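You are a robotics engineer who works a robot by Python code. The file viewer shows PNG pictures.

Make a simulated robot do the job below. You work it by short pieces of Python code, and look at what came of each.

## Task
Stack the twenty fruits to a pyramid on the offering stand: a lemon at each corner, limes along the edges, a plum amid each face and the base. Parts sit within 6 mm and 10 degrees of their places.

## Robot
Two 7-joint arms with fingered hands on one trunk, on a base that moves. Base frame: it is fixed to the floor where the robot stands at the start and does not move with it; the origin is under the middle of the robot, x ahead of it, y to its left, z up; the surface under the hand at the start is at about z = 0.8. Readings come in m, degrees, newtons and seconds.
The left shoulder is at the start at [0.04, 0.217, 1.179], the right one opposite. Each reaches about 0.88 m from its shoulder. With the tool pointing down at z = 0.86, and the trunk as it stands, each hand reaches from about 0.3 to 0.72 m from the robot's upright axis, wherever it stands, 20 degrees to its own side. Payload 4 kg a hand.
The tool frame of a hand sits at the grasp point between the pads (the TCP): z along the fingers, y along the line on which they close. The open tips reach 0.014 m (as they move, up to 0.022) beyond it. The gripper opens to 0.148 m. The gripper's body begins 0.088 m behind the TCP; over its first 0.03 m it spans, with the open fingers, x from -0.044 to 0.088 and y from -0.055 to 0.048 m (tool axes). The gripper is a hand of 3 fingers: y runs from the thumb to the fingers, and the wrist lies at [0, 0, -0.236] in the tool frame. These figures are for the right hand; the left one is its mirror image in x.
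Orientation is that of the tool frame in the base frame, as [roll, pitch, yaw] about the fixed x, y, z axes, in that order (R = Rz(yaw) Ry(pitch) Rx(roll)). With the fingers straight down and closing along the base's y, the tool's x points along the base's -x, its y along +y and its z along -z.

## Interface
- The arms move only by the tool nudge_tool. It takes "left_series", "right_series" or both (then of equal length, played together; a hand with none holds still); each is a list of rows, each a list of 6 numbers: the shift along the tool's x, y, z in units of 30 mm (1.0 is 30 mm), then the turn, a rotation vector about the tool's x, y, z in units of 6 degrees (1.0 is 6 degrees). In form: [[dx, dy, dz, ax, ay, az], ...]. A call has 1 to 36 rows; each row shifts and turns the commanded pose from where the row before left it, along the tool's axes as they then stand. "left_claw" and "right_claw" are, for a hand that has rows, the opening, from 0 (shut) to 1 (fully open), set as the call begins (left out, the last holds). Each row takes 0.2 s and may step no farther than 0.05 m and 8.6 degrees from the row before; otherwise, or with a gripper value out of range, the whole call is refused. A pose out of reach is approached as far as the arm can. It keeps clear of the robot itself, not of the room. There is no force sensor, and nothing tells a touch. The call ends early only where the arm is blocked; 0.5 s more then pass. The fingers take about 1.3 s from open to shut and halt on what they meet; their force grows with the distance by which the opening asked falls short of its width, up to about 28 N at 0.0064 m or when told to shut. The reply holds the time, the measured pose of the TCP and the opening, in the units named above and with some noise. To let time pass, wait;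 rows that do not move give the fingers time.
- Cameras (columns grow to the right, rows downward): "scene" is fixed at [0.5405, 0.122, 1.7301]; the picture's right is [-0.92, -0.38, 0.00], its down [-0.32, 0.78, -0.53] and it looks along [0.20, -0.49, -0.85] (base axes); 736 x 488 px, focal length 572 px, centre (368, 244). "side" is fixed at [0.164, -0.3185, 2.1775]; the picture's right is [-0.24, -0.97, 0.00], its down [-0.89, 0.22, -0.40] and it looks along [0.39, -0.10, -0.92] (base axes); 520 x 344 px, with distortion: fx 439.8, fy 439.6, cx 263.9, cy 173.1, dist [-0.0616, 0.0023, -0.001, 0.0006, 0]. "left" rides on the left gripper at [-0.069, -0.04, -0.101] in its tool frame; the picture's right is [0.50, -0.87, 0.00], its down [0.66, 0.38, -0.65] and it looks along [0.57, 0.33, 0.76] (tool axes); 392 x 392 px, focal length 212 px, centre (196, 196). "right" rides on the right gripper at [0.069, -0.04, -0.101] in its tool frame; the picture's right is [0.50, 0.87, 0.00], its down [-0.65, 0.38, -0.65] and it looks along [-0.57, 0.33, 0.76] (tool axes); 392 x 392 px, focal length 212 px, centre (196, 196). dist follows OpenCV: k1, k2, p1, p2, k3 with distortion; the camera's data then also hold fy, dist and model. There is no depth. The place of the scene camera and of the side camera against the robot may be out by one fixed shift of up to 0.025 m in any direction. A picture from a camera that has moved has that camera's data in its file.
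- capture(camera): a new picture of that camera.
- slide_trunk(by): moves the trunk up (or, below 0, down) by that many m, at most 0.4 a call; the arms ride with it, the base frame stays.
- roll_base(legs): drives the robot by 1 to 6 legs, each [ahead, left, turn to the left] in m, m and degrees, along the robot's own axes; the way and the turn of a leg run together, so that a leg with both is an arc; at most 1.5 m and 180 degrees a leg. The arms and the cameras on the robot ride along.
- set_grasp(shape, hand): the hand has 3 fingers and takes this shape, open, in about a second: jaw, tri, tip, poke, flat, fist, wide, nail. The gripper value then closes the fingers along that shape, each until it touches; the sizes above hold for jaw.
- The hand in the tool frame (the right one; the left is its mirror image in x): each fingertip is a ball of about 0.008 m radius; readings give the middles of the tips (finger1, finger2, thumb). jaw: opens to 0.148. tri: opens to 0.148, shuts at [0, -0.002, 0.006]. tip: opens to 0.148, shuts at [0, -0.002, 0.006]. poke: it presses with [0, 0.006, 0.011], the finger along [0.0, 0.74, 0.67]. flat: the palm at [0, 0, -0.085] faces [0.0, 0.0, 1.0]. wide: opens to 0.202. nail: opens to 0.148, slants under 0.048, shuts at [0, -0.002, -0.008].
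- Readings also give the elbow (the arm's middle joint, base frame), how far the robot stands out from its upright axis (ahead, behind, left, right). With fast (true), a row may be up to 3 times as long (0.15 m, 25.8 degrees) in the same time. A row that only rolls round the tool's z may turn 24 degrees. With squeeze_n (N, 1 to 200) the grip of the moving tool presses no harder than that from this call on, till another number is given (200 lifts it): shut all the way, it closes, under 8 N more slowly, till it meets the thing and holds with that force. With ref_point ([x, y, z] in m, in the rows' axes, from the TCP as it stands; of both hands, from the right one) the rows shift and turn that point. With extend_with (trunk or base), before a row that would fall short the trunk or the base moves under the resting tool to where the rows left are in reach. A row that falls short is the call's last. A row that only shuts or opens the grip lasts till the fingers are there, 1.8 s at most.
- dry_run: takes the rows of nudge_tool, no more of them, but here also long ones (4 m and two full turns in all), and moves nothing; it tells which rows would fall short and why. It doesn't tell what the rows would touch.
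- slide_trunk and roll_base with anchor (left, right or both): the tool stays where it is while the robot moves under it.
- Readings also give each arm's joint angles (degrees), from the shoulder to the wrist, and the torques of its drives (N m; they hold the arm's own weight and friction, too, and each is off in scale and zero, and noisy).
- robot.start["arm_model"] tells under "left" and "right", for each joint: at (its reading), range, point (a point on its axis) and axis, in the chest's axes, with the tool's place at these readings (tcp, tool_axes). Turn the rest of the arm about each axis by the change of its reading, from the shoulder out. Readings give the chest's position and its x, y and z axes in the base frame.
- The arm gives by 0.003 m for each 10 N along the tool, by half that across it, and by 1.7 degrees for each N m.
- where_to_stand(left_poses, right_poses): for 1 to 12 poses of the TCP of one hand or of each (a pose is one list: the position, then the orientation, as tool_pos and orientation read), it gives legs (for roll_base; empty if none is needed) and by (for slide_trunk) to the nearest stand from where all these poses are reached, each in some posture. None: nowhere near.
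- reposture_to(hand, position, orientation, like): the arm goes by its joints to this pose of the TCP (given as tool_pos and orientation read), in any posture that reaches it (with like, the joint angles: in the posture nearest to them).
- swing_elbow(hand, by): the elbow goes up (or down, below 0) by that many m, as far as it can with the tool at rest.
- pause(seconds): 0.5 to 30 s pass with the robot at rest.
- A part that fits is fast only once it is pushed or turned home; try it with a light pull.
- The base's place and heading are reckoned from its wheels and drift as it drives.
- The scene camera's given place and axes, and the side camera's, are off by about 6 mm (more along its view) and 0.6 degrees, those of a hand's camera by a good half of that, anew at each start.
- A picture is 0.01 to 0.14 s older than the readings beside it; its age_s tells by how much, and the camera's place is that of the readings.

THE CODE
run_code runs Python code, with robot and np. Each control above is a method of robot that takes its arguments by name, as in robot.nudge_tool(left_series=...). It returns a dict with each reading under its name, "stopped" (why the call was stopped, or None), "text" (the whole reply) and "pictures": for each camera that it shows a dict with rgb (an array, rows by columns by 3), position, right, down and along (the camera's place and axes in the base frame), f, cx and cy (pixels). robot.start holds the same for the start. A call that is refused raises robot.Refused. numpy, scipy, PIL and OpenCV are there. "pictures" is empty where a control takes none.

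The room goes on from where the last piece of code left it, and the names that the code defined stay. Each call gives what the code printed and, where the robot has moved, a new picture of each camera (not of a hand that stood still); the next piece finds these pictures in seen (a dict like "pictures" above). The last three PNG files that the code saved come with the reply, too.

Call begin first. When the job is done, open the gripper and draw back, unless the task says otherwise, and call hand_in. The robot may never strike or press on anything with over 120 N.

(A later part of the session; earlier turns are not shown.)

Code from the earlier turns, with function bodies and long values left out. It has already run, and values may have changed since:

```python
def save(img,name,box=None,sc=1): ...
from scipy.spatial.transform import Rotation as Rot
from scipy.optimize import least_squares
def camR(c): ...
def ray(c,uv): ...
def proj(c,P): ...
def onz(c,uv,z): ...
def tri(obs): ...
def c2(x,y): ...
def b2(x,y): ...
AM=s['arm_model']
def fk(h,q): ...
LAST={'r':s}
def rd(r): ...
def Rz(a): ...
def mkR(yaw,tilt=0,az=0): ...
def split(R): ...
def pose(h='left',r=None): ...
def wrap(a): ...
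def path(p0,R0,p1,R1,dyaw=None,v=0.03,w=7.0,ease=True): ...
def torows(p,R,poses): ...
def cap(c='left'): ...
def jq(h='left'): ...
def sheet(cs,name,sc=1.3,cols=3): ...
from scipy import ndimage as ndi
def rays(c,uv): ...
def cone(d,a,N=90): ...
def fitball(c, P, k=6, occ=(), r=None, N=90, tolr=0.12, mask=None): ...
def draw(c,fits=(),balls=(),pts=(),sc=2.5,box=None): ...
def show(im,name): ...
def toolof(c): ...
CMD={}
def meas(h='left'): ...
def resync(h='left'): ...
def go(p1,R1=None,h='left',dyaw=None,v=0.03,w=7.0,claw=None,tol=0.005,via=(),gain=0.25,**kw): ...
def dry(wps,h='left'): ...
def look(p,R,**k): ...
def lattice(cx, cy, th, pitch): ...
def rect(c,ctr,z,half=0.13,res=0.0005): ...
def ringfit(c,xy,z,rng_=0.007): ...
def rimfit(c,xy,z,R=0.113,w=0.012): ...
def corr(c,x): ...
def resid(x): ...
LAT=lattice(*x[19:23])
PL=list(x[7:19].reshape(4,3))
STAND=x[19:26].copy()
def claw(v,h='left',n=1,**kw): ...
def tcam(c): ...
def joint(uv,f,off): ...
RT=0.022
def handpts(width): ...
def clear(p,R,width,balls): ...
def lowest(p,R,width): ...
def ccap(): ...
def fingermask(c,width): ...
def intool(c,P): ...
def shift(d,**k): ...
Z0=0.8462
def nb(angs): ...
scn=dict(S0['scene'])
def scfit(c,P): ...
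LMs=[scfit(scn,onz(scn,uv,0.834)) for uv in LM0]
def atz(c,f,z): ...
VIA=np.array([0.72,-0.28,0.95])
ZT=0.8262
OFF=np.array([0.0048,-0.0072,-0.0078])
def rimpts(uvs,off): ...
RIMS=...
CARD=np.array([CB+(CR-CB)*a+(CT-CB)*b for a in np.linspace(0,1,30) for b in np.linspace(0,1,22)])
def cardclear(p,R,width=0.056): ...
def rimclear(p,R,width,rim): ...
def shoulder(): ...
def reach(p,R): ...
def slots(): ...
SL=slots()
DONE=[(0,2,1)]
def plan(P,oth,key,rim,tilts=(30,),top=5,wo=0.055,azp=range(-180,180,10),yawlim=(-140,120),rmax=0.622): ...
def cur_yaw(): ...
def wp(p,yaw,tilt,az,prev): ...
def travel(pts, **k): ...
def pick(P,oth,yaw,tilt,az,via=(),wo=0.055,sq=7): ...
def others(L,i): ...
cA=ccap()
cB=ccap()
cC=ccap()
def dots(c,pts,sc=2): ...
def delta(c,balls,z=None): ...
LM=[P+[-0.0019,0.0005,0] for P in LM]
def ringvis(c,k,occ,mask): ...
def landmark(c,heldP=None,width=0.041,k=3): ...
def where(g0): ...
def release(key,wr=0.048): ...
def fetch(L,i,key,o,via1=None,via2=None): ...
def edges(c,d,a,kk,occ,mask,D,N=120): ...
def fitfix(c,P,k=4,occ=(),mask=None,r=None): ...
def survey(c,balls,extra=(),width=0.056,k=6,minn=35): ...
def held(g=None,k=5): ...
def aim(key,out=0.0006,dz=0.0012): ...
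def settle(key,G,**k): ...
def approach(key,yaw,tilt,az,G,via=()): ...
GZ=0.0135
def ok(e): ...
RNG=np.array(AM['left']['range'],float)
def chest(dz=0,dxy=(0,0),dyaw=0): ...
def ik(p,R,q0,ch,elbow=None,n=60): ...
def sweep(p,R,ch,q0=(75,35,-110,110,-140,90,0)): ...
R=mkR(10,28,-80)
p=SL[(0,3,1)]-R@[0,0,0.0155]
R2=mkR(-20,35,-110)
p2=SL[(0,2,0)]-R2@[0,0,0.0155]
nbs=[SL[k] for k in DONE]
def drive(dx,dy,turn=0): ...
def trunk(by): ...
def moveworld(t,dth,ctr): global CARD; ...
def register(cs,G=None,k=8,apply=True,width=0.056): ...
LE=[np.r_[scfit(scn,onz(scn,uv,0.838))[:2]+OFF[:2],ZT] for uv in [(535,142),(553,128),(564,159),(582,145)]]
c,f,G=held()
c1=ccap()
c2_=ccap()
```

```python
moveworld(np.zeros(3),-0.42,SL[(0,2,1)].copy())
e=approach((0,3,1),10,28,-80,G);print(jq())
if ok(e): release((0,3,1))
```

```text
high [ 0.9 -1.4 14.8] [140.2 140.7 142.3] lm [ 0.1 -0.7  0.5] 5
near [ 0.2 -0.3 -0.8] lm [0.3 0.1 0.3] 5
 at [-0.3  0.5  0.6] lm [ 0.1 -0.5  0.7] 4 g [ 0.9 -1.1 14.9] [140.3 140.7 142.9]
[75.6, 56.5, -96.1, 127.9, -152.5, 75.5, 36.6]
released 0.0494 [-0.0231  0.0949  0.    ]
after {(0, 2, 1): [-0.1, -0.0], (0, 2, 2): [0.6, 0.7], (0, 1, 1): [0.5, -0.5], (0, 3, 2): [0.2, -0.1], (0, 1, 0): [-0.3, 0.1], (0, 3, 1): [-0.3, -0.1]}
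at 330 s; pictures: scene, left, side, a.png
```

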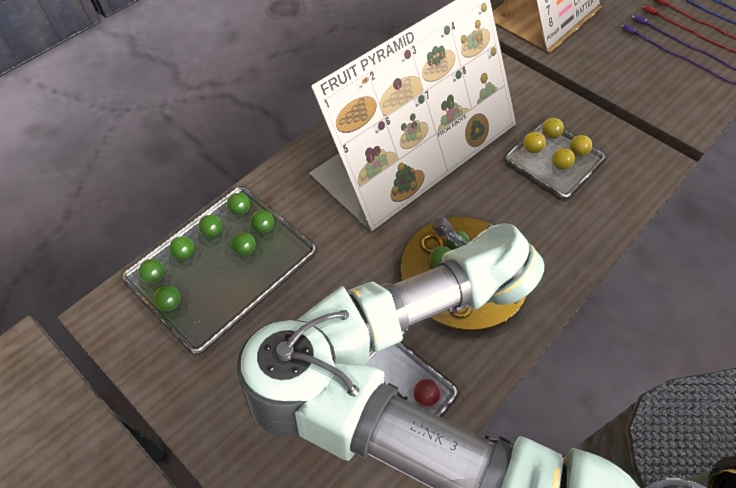

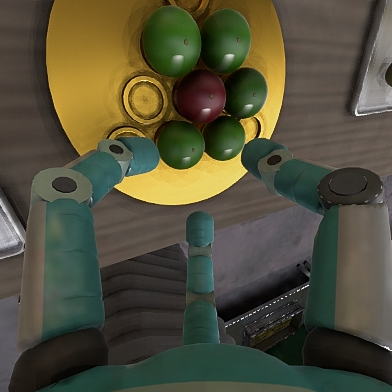

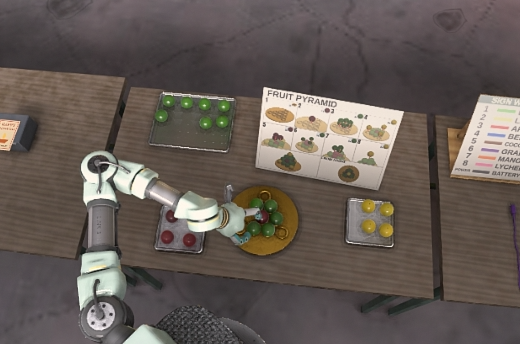

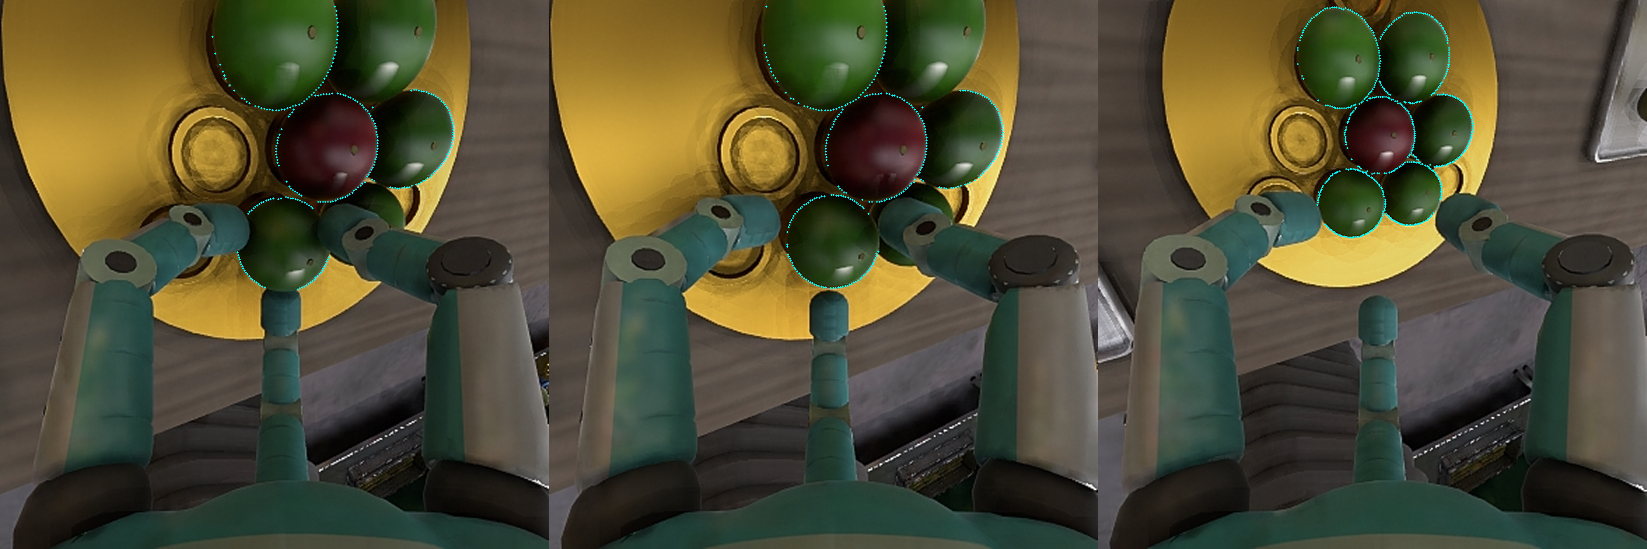

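```python
def register(cs,G=None,k=8,apply=True,width=0.056,sth=0.12):
    A=[];B=[];ims=[]
    for c in cs:
        ex=[] if G is None else [c['tp']+c['tR']@G];w=width if G is None else 0.039
        Bl=[SL[q] for q in DONE];fs=survey(c,Bl,ex,w,k=k,minn=45);m=fingermask(c,w)
        for P,f in zip(Bl,fs):
            if f: A.append(P);B.append(atz(c,f,P[2]))
        for q in LAT:
            if (0,)+q not in DONE and ringvis(c,q,Bl+ex,m):
                p,s_=ringfit(c,LAT[q],STAND[4],0.001*k)
                if p is not None and s_>3: A.append(np.r_[LAT[q],STAND[4]]);B.append(np.r_[p,STAND[4]])
        ims.append(draw(c,fs,sc=2))
    A=np.array(A);B=np.array(B);ctr=SL[(0,2,1)].copy()
    fun=lambda x:np.r_[(((A-ctr)@Rz(x[2]).T+ctr+[x[0],x[1],0]-B)[:,:2]/0.001).ravel(),x[2]/sth]
    so=least_squares(fun,np.r_[np.median(B-A,0)[:2],0],loss='soft_l1',x_scale=[1e-3,1e-3,1]);x=so.x
    print('register',len(A),np.round(x[:2]*1000,1),round(x[2],2),'res mm',np.round(np.linalg.norm(so.fun[:-1].reshape(-1,2),axis=1),1))
    if apply: moveworld(np.r_[x[:2],0],x[2],ctr)
    sheet(ims,'b.png',1,len(ims));return x
def plandry(L,i,key,o,v1=None,v2=None):
    y=cur_yaw();W=[];g=np.array([0,0,GZ])
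    Ra=mkR(o['ya'],o['tilt'],o['aa']);Rb=mkR(o['yb'],o['tilt'],o['ab'])
    v1=[(VIA,(y+o['ya'])/2,10,-20)] if v1 is None else v1;v2=[(VIA+[0,0,0.02*key[0]],(o['ya']+o['yb'])/2,5,-20)] if v2 is None else v2
    a=(o['ya'],o['tilt'],o['aa']);b=(o['yb'],o['tilt'],o['ab'])
    for p,yaw,tilt,az in v1+[(L[i]+[-0.02,0.005,0.10],)+a,(L[i]-Ra@g,)+a,(L[i]-Ra@g+[0,0,0.08],)+a]+v2+[(SL[key]-Rb@g+[0,0,0.06],)+b,(SL[key]-Rb@g,)+b,(SL[key]-Rb@(g+[0,0,0.02])+[0,0,0.045],)+b]:
        W.append(wp(p,yaw,tilt,az,y));y=yaw
    return dry(W).split('\n')[0]
GZ=0.0142
for i in (6,7):
    op=plan(LM[i],others(LM,i),(0,2,0),RIMS['lime'],tilts=(35,),top=4)
    for o in op: print(i,o,plandry(LM,i,(0,2,0),o))
```

```text
6 {'tilt': 35, 'rel': 100, 'ya': 70, 'aa': -30, 'ca': 9.0, 'ra': np.float64(0.59), 'yb': -10, 'ab': -110, 'cb': np.float64(5.3)} every row is in reach
6 {'tilt': 35, 'rel': 80, 'ya': 50, 'aa': -30, 'ca': 9.0, 'ra': np.float64(0.59), 'yb': -30, 'ab': -110, 'cb': np.float64(5.2)} every row is in reach
6 {'tilt': 35, 'rel': 70, 'ya': 40, 'aa': -30, 'ca': 9.0, 'ra': np.float64(0.59), 'yb': -35, 'ab': -105, 'cb': np.float64(5.2)} every row is in reach
6 {'tilt': 35, 'rel': -20, 'ya': -50, 'aa': -30, 'ca': 9.0, 'ra': np.float64(0.59), 'yb': -130, 'ab': -110, 'cb': np.float64(5.3)} every row is in reach
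7 {'tilt': 35, 'rel': 120, 'ya': 100, 'aa': -20, 'ca': 9.0, 'ra': np.float64(0.61), 'yb': -5, 'ab': -125, 'cb': np.float64(4.7)} every row is in reach
7 {'tilt': 35, 'rel': 0, 'ya': -20, 'aa': -20, 'ca': 9.0, 'ra': np.float64(0.61), 'yb': -125, 'ab': -125, 'cb': np.float64(4.7)} every row is in reach
7 {'tilt': 35, 'rel': 110, 'ya': 100, 'aa': -10, 'ca': np.float64(7.8), 'ra': np.float64(0.617), 'yb': -5, 'ab': -115, 'cb': np.float64(4.8)} every row is in reach
7 {'tilt': 35, 'rel': -10, 'ya': -20, 'aa': -10, 'ca': np.float64(7.8), 'ra': np.float64(0.617), 'yb': -125, 'ab': -115, 'cb': np.float64(4.8)} every row is in reach
at 330 s; pictures: scene, side
```

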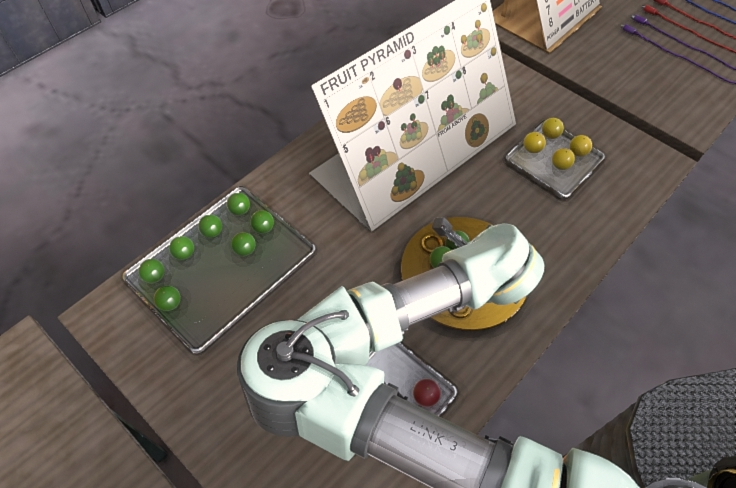

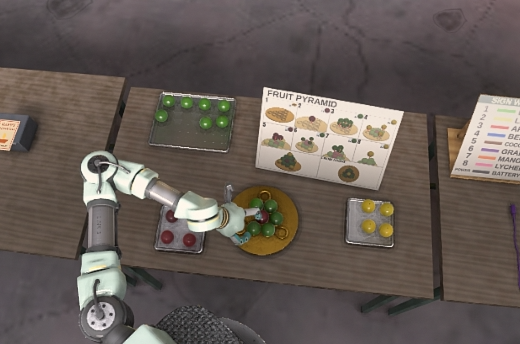

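```python
o={'tilt': 35, 'rel': 100, 'ya': 70, 'aa': -30, 'yb': -10, 'ab': -110}
G,e=fetch(LM,6,(0,2,0),o);print(jq(),LAST['r']['left_elbow'])
if ok(e): release((0,2,0))
```

```text
hover [-0.567 -0.484  0.   ] 75 dz by size 0.2
before close [0.2921 0.9948 0.4254] 0
held [ 1.1698  1.464  16.3452] 0.0357 0
Traceback (most recent call last):
  File "code45", line 3, in <module>
    G,e=fetch(LM,6,(0,2,0),o);print(jq(),LAST['r']['left_elbow'])
        ~~~~~^^^^^^^^^^^^^^^^
  File "code32", line 5, in fetch
    G=pick(L[i],others(L,i),o['ya'],o['tilt'],o['aa'],via=v1+[(L[i]+[-0.02,0.005,0.10],o['ya'],o['tilt'],o['aa'])]);L[i]=None
  File "code26", line 36, in pick
    if g4 is None or not 0.036<w<0.046 or np.linalg.norm(g4-g)>0.004: raise RuntimeError('bad grip')
                                                                      ^^^^^^^^^^^^^^^^^^^^^^^^^^^^^^
RuntimeError: bad grip
at 342 s; pictures: scene, left, side, a.png
```

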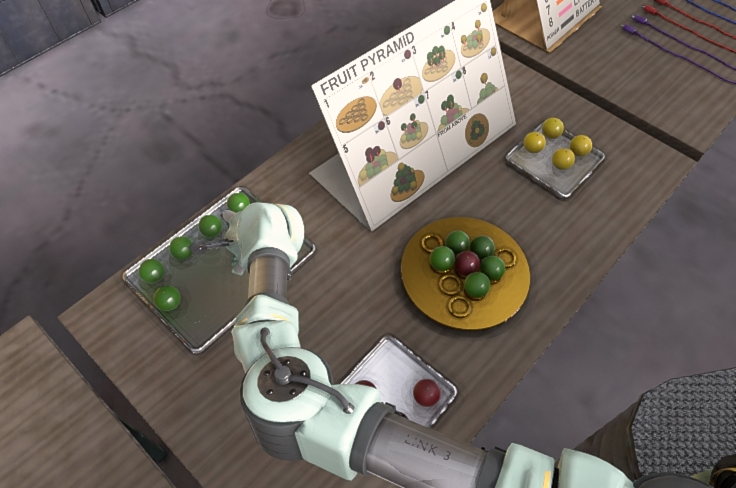

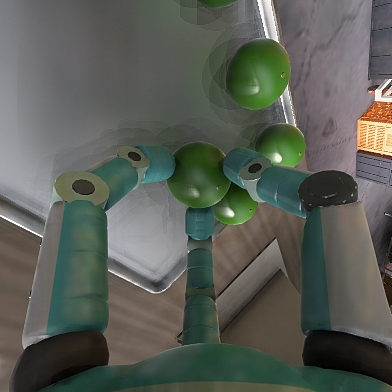

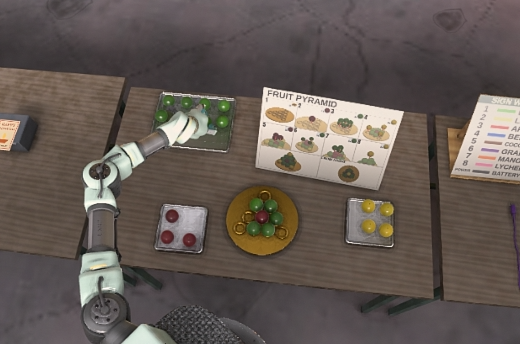

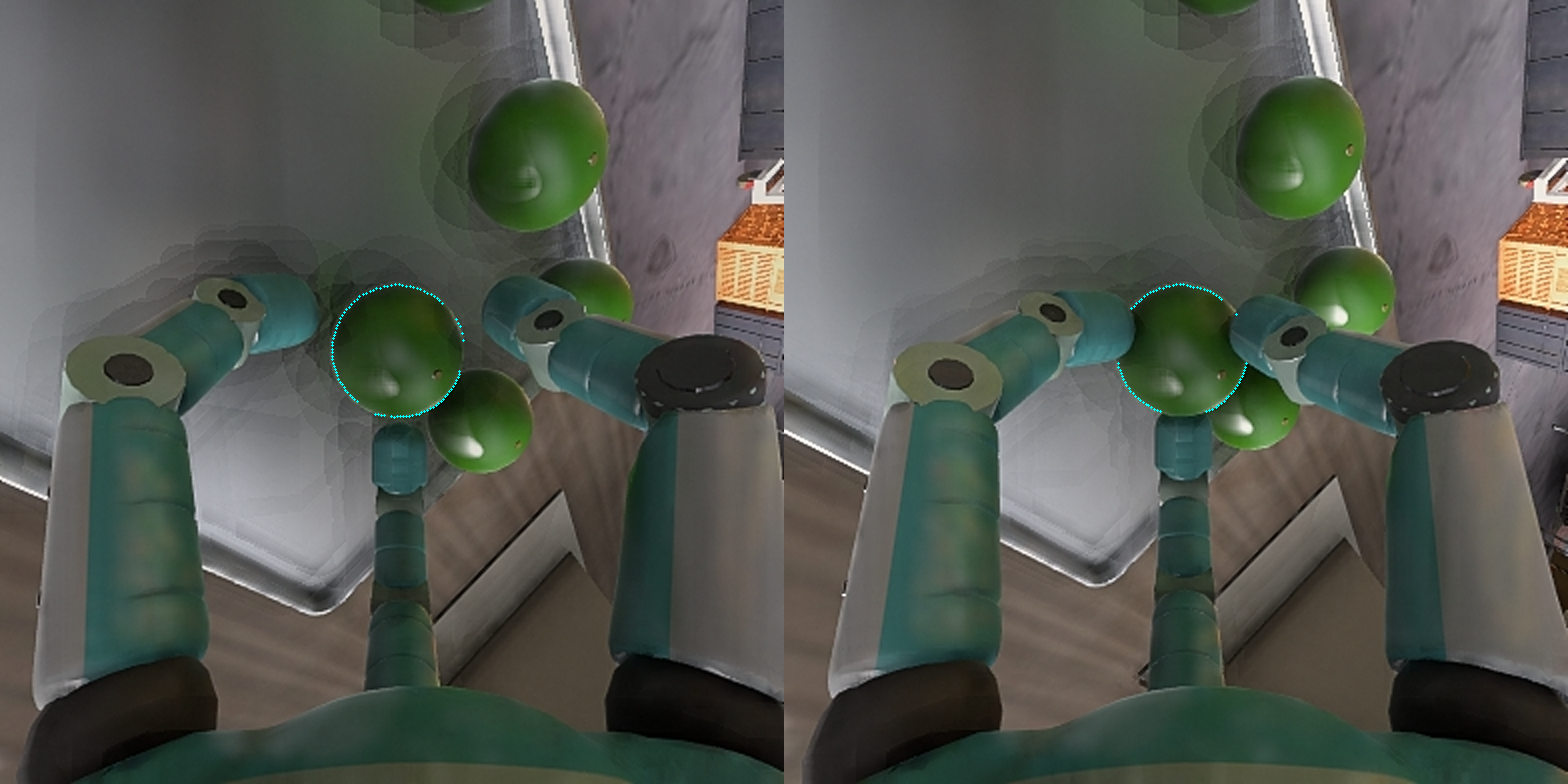

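```python
for _ in range(3):
    shift(np.array([0,0,0.004]));shift(np.array([0,0,-0.004]));r=rd(robot.pause(seconds=1.5));c,f,G=held();print(np.round(G*1000,1),f['cuv'],f['D'],r['left_gripper_width'],r['left_fingertips'])
```

```text
[ 1.   1.2 16.4] [199.2614 175.3561] [142.8 141.6 144.9] 0.0348 [[-0.023, 0.0128, 0.0066], [0.0234, 0.0146, 0.0053], [0.0, -0.0253, 0.0064]]
[ 0.8  1.2 16.1] [199.0792 175.5286] [142.7 140.8 144.9] 0.0363 [[-0.0227, 0.0131, 0.0062], [0.0222, 0.0139, 0.0051], [0.0, -0.0247, 0.0056]]
[ 0.9  1.4 16.2] [199.0343 175.6531] [142.8 141.4 144.4] 0.0362 [[-0.023, 0.014, 0.0067], [0.0235, 0.0141, 0.0063], [0.0004, -0.0243, 0.0057]]
at 351 s; pictures: scene, side
```

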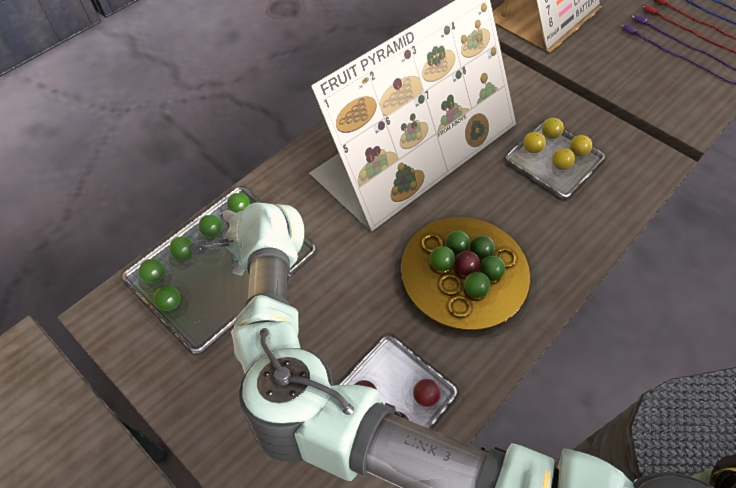

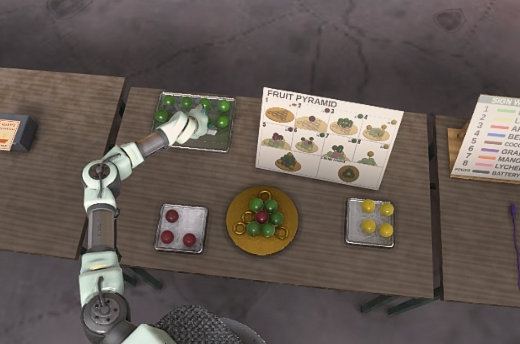

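```python
LM[6]=None
go(CMD['left'][0]+[0,0,0.06],v=0.015)
e=approach((0,2,0),o['yb'],o['tilt'],o['ab'],G,via=[(VIA,30,15,-60)]);print(jq(),LAST['r']['left_elbow'])
if ok(e): release((0,2,0))
```

```text
(held fit doubtful)
high [ 0.9  1.4 16.2] None lm [ 1.3 -0.5 -0.3] 4
Traceback (most recent call last):
  File "code47", line 4, in <module>
    e=approach((0,2,0),o['yb'],o['tilt'],o['ab'],G,via=[(VIA,30,15,-60)]);print(jq(),LAST['r']['left_elbow'])
  File "code37", line 20, in approach
    go(A-R@G+up*0.005,R,v=0.008)
    ~~^^^^^^^^^^^^^^^^^^^^^^^^^^
  File "code11", line 33, in go
    CMD[h]=(p1,R1); raise RuntimeError('off by %s %s\n'%(e,np.degrees(ev))+r['text'])
                    ^^^^^^^^^^^^^^^^^^^^^^^^^^^^^^^^^^^^^^^^^^^^^^^^^^^^^^^^^^^^^^^^^
RuntimeError: off by [ 0.0004 -0.002   0.0069] [ 0.3981 -0.6933  0.2066]
time: 360.0
left_tool_pos: [0.5998, -0.3733, 0.8734]
left_orientation: [-145.0, -4.9, 168.3]
left_gripper_width: 0.0
left_shape: jaw
left_fingertips: [[-0.0042, 0.0026, 0.0066], [0.0086, 0.0024, 0.0056], [0.0002, -0.0072, 0.0072]]
left_joint angles: [72.7, 66.9, -90.8, 113.5, -113.1, 49.1, -9.0]
left_joint torques: [3.75, 1.22, 3.43, -1.16, -0.19, 0.05, -0.12]
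left_elbow: [0.6864, 0.0256, 1.1343]
right_tool_pos: [0.0113, -0.6092, 1.0702]
right_orientation: [179.8, -0.2, 122.7]
right_gripper_width: 0.1477
right_shape: jaw
right_fingertips: [[0.0708, 0.0411, 0.0063], [-0.0714, 0.041, 0.0051], [0.0006, -0.0816, 0.0061]]
right_joint angles: [-16.7, 132.7, 10.4, 119.1, -77.2, 74.4, 100.5]
right_joint torques: [9.71, 7.47, 5.05, -2.2, 0.12, 0.12, -0.14]
right_elbow: [-0.2055, -0.4721, 1.4173]
left joints allow a turn about the tool's z of: [170.0, -190.0]
trunk travel left (down, up): [-0.355, 0.151]
robot x, y, heading: [0.1209, -0.0961, -57.2]
stands out: [0.55, 0.276, 0.608, 0.563]
chest position: [0.1206, -0.0979, 1.1851]
chest axes: [[0.5397, -0.8419, -0.0015], [0.8419, 0.5397, 0.0006], [0.0003, -0.0016, 1.0]]
at 360 s; pictures: scene, left, side
```

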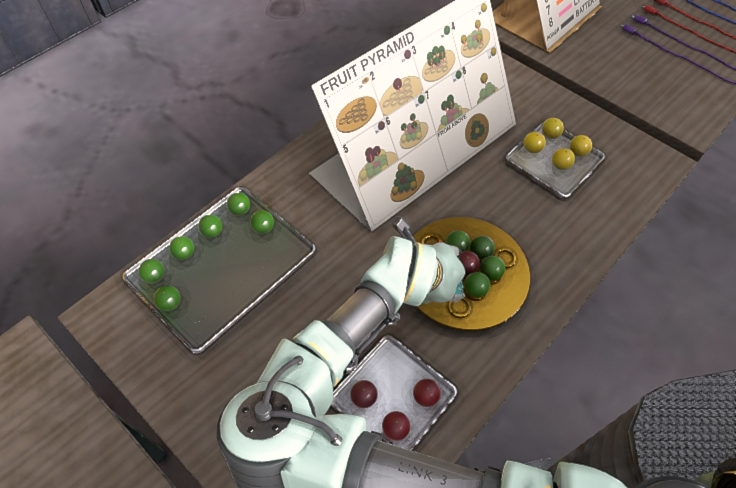

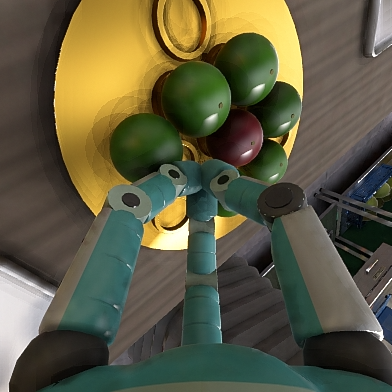

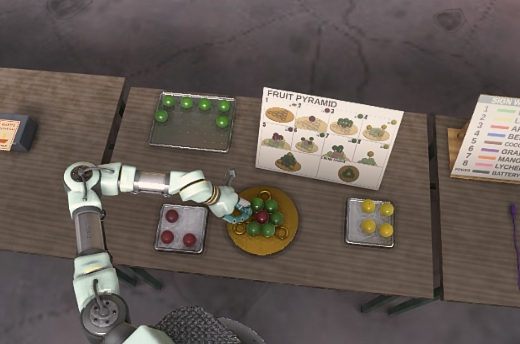

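```python
go(CMD['left'][0]+[0.003,0.008,0.05],v=0.012,tol=0.01)
c0=ccap()
go(CMD['left'][0]+[0,0,0.02],claw=0.6)
rd(robot.pause(seconds=1.5))
c=ccap();dl,fs,n=landmark(c,None,0.089,k=5)
print({k:np.round((atz(c,f,SL[k][2]-dl[2])+dl-SL[k])[:2]*1000,1).tolist() for k,f in zip(DONE,fs) if f},dl)
sheet([draw(c0,sc=2),draw(c,fs,sc=2)],'a.png',1,2)
```

```text
{(0, 2, 1): [-0.1, -0.1], (0, 2, 2): [0.8, 0.7], (0, 1, 1): [0.2, 0.2], (0, 3, 2): [0.5, -0.0], (0, 1, 0): [-0.2, -0.3], (0, 3, 1): [-0.4, 0.3]} [ 0.0008 -0.0008 -0.    ]
at 364 s; pictures: scene, left, side, a.png
```

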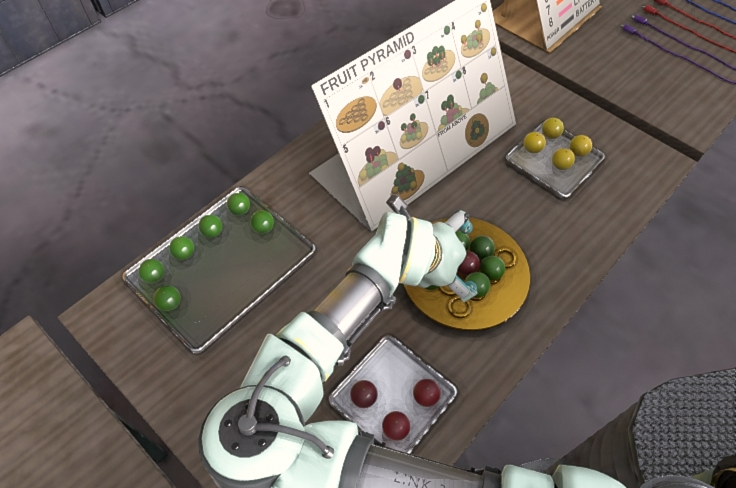

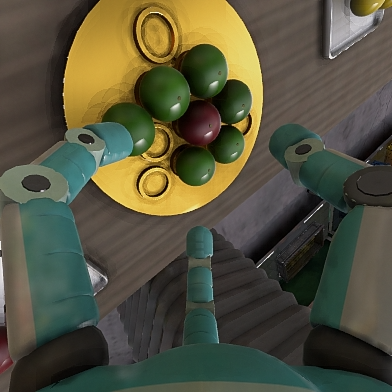

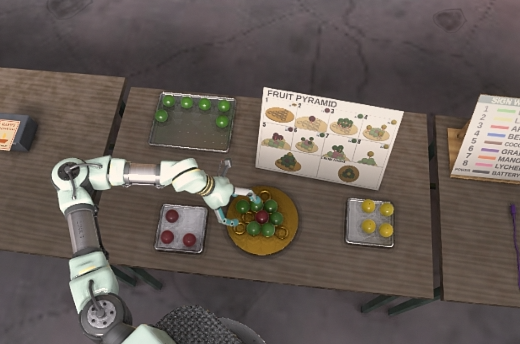

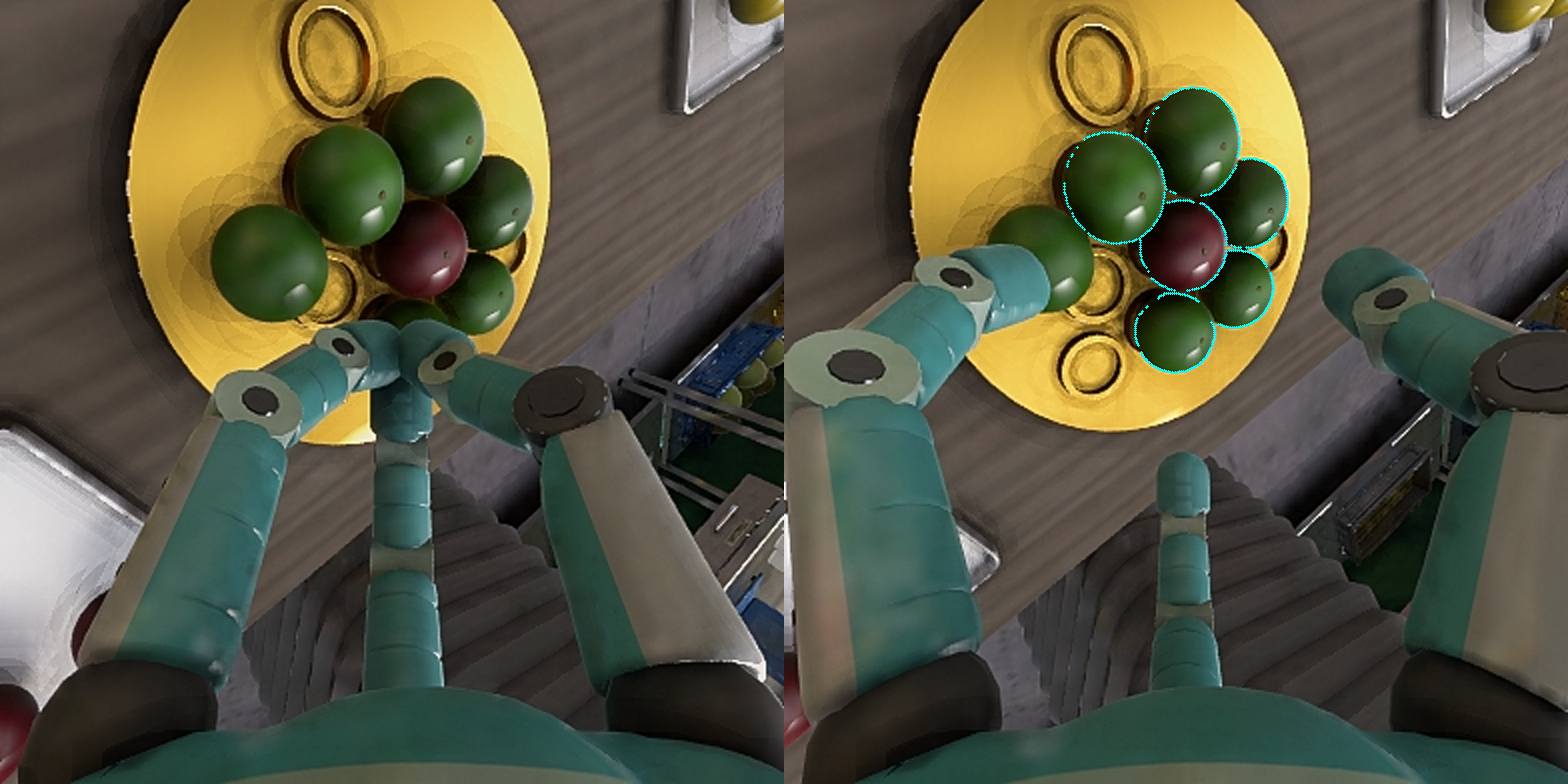

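```python
ZP=Z0
X=onz(c0,(135,132),ZP);f=fitfix(c0,X,k=5);X=atz(c0,f,ZP);print(X,X-SL[(0,2,0)])
vs=[]
for yaw,tilt,az in ((-10,10,-110),(-100,0,0),(100,0,0)):
    travel([(X+[0,0,0.085],yaw,tilt,az)],claw=0.6);rd(robot.pause(seconds=0.7));c=ccap();f=survey(c,[X],[SL[k] for k in DONE],0.089,k=6)[0]
    print(None if f is None else atz(c,f,ZP));u=proj(c,X)[0].astype(int);vs.append(draw(c,sc=5,box=(u[0]-50,u[1]-50,u[0]+50,u[1]+50)))
sheet(vs,'a.png',1,3)
```

```text
[ 0.6291 -0.3705  0.8462] [0.0346 0.0096 0.    ]
[ 0.6296 -0.37    0.8462]
[ 0.6274 -0.3704  0.8462]
[ 0.6284 -0.3698  0.8462]
at 380 s; pictures: scene, left, side, a.png
```

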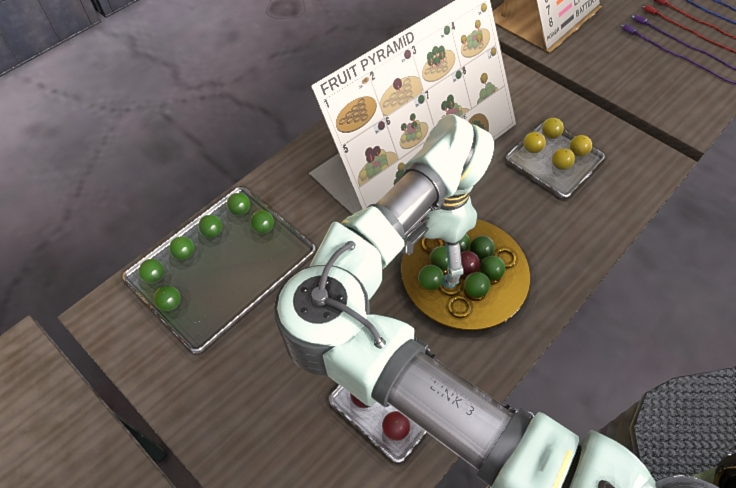

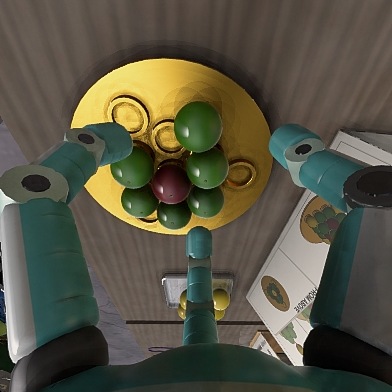

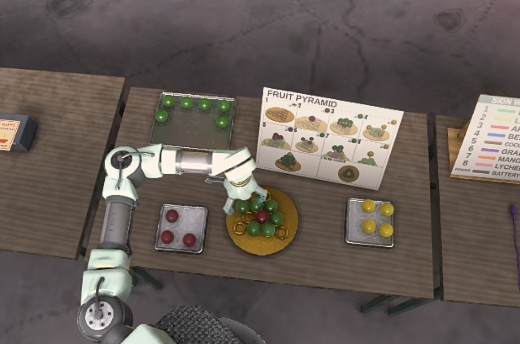

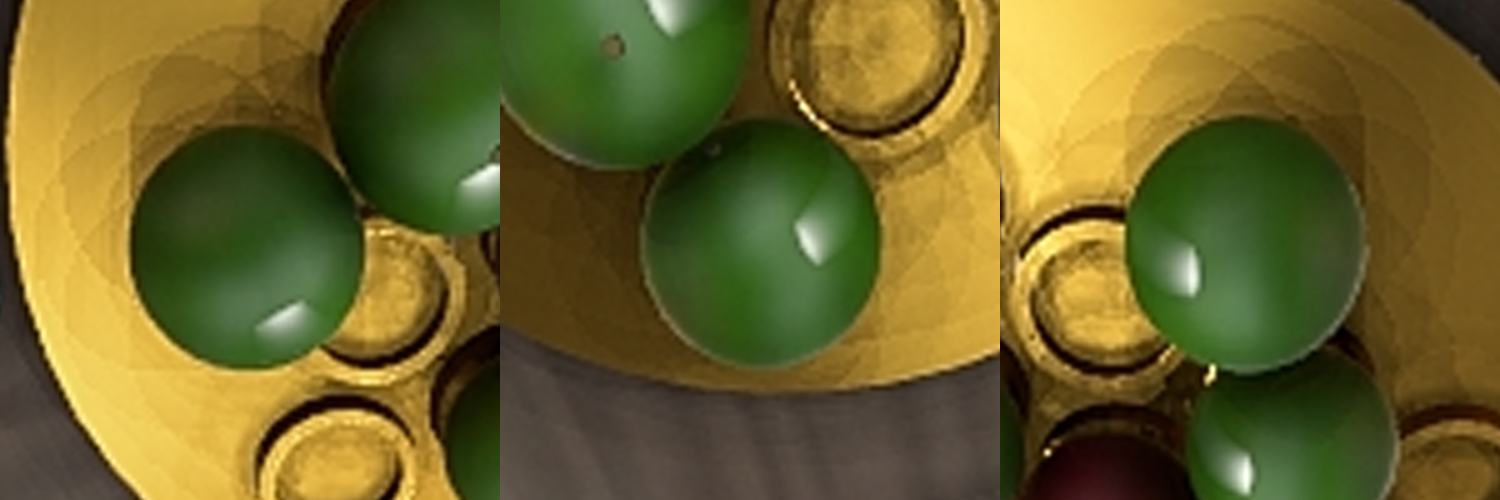

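```python
def kind(k):
    L,i,j=k;n=3-L;b=[n-i,i-j,j,L];z=sum(v==0 for v in b)
    return {3:'lemon',2:'lime',1:'plum'}[z]
def stalk(c,P,kd,occ=(),width=0.056,near=None,maxang=30):
    im=c['rgb'].astype(float);v=P-c['position'];D=np.linalg.norm(v);rpx=212*RT/D
    if kd=='lime': ch=(im[...,0]-im[...,1])/(im.sum(-1)+30)
    elif kd=='plum': ch=(im[...,1]-0.5*im[...,0]-0.5*im[...,2])/(im.sum(-1)+30)
    else: ch=-np.log(im[...,:2].sum(-1)+20)/3
    s_=max(0.9,rpx*0.045);dog=ndi.gaussian_filter(ch,s_)-ndi.gaussian_filter(ch,2.2*s_)
    u0=proj(c,P)[0];g=np.arange(-1.6*rpx,1.6*rpx,0.33);U,V=np.meshgrid(u0[0]+g,u0[1]+g);uv=np.c_[U.ravel(),V.ravel()]
    uv=uv[(uv.min(1)>2)&(uv.max(1)<389)];d=rays(c,uv);b=d@v;disc=RT**2-(D*D-b*b);k=disc>(0.36*RT)**2
    uv,d,t=uv[k],d[k],(b-np.sqrt(np.maximum(disc,0)))[k];N=(c['position']+d*t[:,None]-P)/RT
    k=fingermask(c,width)[uv[:,1].astype(int),uv[:,0].astype(int)]==0
    for Q in occ:
        w=Q-c['position'];bq=d@w;k&=~((w@w-bq*bq<(RT+0.001)**2)&(bq<t+RT))
    if near is not None: k&=N@near>np.cos(np.radians(maxang))
    if k.sum()==0: return None
    val=ndi.map_coordinates(dog,[uv[k,1]-.5,uv[k,0]-.5],order=3);j=np.argmax(val)
    return N[k][j],val[j],uv[k][j]
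def stalks(c,width=0.056,keys=None,ex=()):
    dl,fs,n=landmark(c,None,width,k=4);out={}
    for k,f in zip(DONE,fs):
        if f is None or (keys and k not in keys): continue
        r=stalk(c,f['P'],kind(k),[SL[q]-dl for q in DONE if q!=k]+list(ex),width,np.array([0,0,1.]))
        if r and r[1]>0.012: out[k]=(round(float(np.degrees(np.arccos(r[0][2]))),1),int(np.degrees(np.arctan2(r[0][1],r[0][0]))),round(float(r[1]),3))
    return out
X=np.array([0.6285,-0.3701,ZP])
travel([(X+[-0.02,-0.03,0.075],-60,0,0)],claw=0.6);rd(robot.pause(seconds=0.7));c=ccap()
f=survey(c,[X],[SL[k] for k in DONE],0.089,k=6)[0];r=stalk(c,f['P'],'lime',[SL[k] for k in DONE],0.089);print(r)
print(stalks(c,0.089))
show(draw(c,[f],pts=[f['P']+RT*r[0]],sc=3),'a.png')
```

```text
(array([-0.2748, -0.914 ,  0.2984]), np.float64(0.059462988407614374), array([184.5971, 148.5428]))
{(0, 2, 1): (5.9, -4, 0.061), (0, 2, 2): (9.5, 70, 0.051), (0, 1, 1): (4.4, 177, 0.052), (0, 3, 2): (12.6, -29, 0.047), (0, 1, 0): (6.9, -161, 0.058), (0, 3, 1): (8.3, -111, 0.032)}
at 386 s; pictures: scene, left, side, a.png
```

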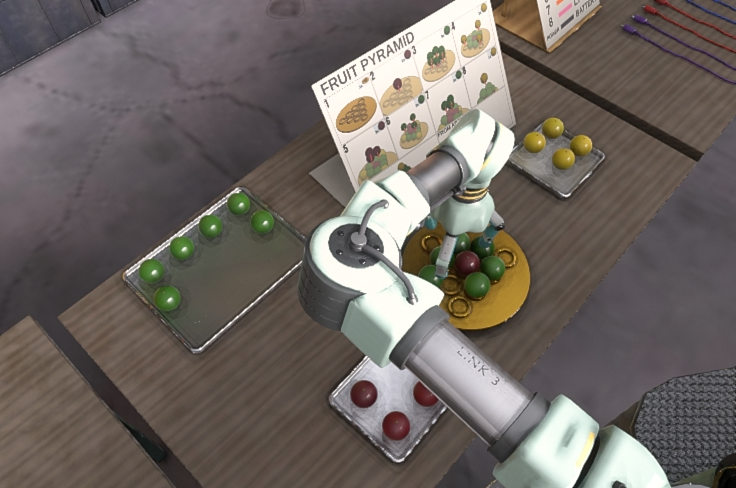

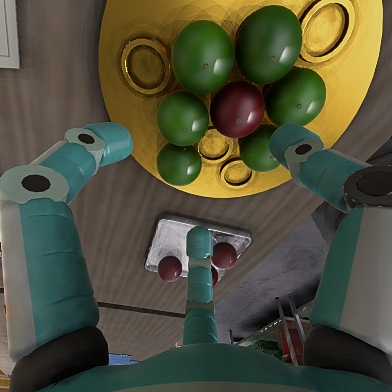

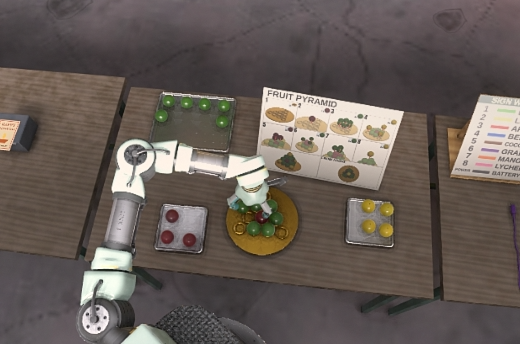

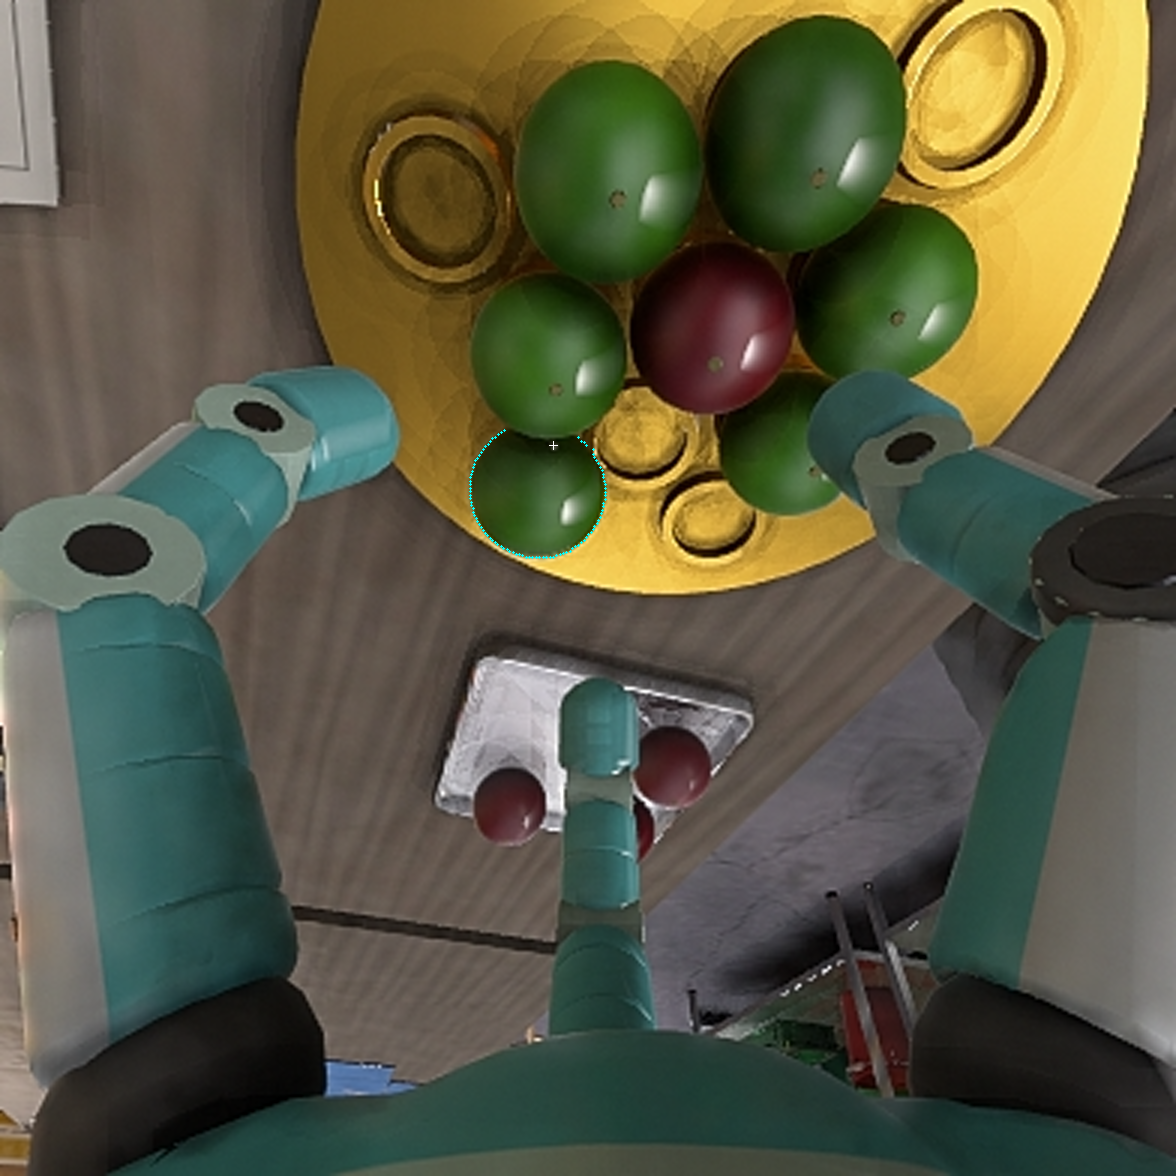

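```python
cS=c;SX=r[0].copy()
LMall=[np.r_[p[:2]+[0.005,-0.007],ZT]+dl*0+[-0.003,0.0035,0] for p in LMs]
for cc in (cA,cB,cC):
    fs=survey(cc,LMall,k=6);o_=[]
    for P,f in zip(LMall,fs):
        if f is None: continue
        r=stalk(cc,f['P'],'lime',[Q for Q in LMall if Q is not P],0.056,np.array([0,0,1.]))
        if r and r[1]>0.02: o_.append((round(float(np.degrees(np.arccos(r[0][2]))),1),int(np.degrees(np.arctan2(r[0][1],r[0][0])))))
    print(o_)
for yaw in (20,110):
    travel([(SL[(0,2,1)]+[0,0,0.075],yaw,0,0)],claw=0.8);rd(robot.pause(seconds=0.7));c=ccap();print(stalks(c,0.118))
```

```text
[(1.3, -94), (0.6, -177), (0.8, -22), (1.0, -142), (0.7, -90), (0.2, 126), (0.9, 45), (28.7, -166), (0.5, 174), (0.8, 39)]
[(2.8, -131), (0.8, 136), (1.1, 103), (4.8, -137), (2.3, -170), (1.2, -63), (4.0, -77), (3.0, -134), (1.1, 114)]
[(1.9, 47), (4.5, 0), (19.2, -136), (1.3, 64), (1.1, -19)]
{(0, 2, 1): (6.3, 3, 0.041), (0, 2, 2): (8.5, 84, 0.023), (0, 1, 1): (3.9, 168, 0.046), (0, 3, 2): (12.3, -28, 0.034), (0, 1, 0): (6.9, -176, 0.039), (0, 3, 1): (8.7, -125, 0.029)}
{(0, 2, 1): (5.9, 26, 0.059), (0, 2, 2): (9.0, 73, 0.029), (0, 1, 1): (5.2, 174, 0.037), (0, 3, 2): (11.7, -32, 0.046), (0, 1, 0): (7.8, -177, 0.056), (0, 3, 1): (8.4, -104, 0.042)}
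at 394 s; pictures: scene, left, side
```

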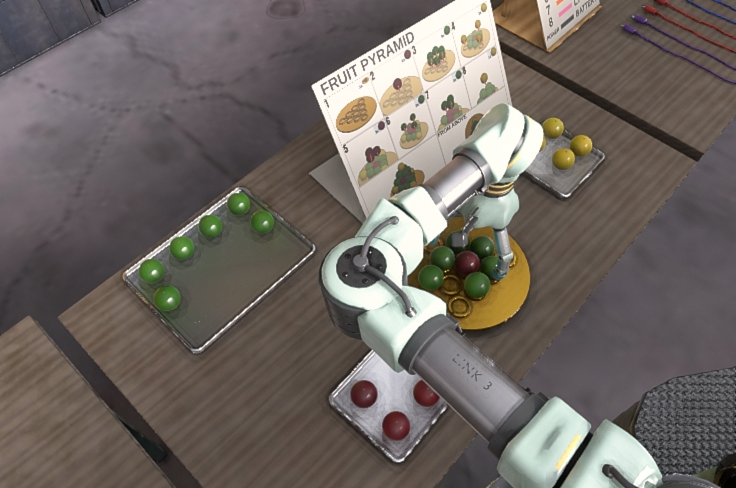

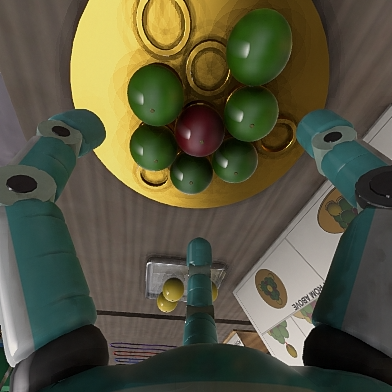

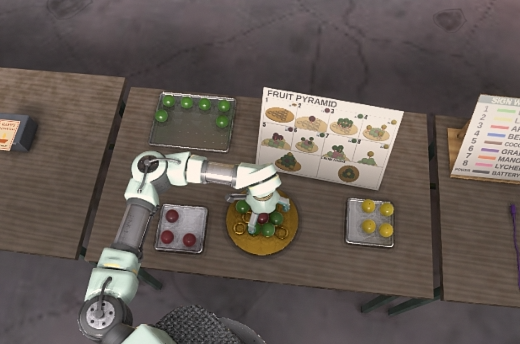

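```python
GZ=0.012
def rot_to_z(s_):
    ax=np.cross(s_,[0,0,1.]);n=np.linalg.norm(ax);return Rot.from_rotvec(ax/n*np.arctan2(n,s_[2])).as_matrix()
def ytz(R):
    v,y=split(R);t=np.degrees(np.linalg.norm(v));return float(y),float(t),float(np.degrees(np.arctan2(v[0],-v[1])))
def sdir(t,a): return np.array([np.sin(np.radians(t))*np.cos(np.radians(a)),np.sin(np.radians(t))*np.sin(np.radians(a)),np.cos(np.radians(t))])
def ringpts():
    t=np.arange(24)*np.pi/12
    return np.vstack([np.c_[LAT[k]+0.0165*np.c_[np.cos(t),np.sin(t)],np.full(24,STAND[4]-0.002)] for k in LAT])
def regrasp_plans(key,s_,top=6):
    T=SL[key];nbs=[SL[k] for k in DONE if k!=key];Q=rot_to_z(s_);res=[];g=np.array([0,0,GZ]);rp=ringpts()
    inward=np.degrees(np.arctan2(*(SL[(0,2,1)]-T)[1::-1]))
    for tilt in (30,33,36,39,42):
        for az in np.arange(inward-30,inward+31,5):
            for yaw in range(-130,111,10):
                Ra=mkR(yaw,tilt,az);ca=min(clear(T-Ra@g,Ra,w,nbs) for w in (0.04,0.051))
                if ca<0.002: continue
                Rb=Q@Ra;cb=min(clear(T-Rb@(g+[0,0,0.001]),Rb,w,nbs) for w in (0.04,0.049))
                cr=min(rimclear(T-R_@g,R_,0.051,rp) for R_ in (Ra,Rb))
                res.append((round(min(ca,cb,cr+0.001)*1000,1),round(ca*1000,1),round(cb*1000,1),round(cr*1000,1),(yaw,tilt,round(float(az))),tuple(np.round(ytz(Rb)).tolist())))
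    return sorted(res,reverse=True)[:top]
for o in regrasp_plans((0,3,2),sdir(12,-30),8):
    print(o,dry([(SL[(0,3,2)]+[0,0,0.08],mkR(*o[4]),o[4][0]-cur_yaw()),(SL[(0,3,2)]+[0,0,0.01],mkR(*o[4])),(SL[(0,3,2)]+[0,0,0.01],mkR(*o[5]))]).split('\n')[0][:110])
```

```text
(np.float64(5.8), np.float64(5.8), np.float64(9.6), np.float64(4.9), (100, 42, 5), (103.0, 52.0, -1.0)) every row is in reach
(np.float64(5.8), np.float64(5.8), np.float64(9.6), np.float64(4.9), (-20, 42, 5), (-17.0, 52.0, -1.0)) every row is in reach
(np.float64(5.0), np.float64(5.5), np.float64(9.4), np.float64(4.0), (100, 42, 0), (102.0, 53.0, -5.0)) every row is in reach
(np.float64(5.0), np.float64(5.5), np.float64(9.4), np.float64(4.0), (-20, 42, 0), (-18.0, 53.0, -5.0)) every row is in reach
(np.float64(4.6), np.float64(4.8), np.float64(5.5), np.float64(3.6), (110, 42, 10), (113.0, 52.0, 3.0)) every row is in reach
(np.float64(4.6), np.float64(4.8), np.float64(5.5), np.float64(3.6), (-10, 42, 10), (-7.0, 52.0, 3.0)) every row is in reach
(np.float64(4.6), np.float64(4.8), np.float64(5.5), np.float64(3.6), (-130, 42, 10), (-127.0, 52.0, 3.0)) every row is in reach
(np.float64(4.6), np.float64(4.6), np.float64(5.7), np.float64(4.3), (110, 39, 10), (113.0, 49.0, 2.0)) every row is in reach
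at 394 s; pictures: scene, side
```

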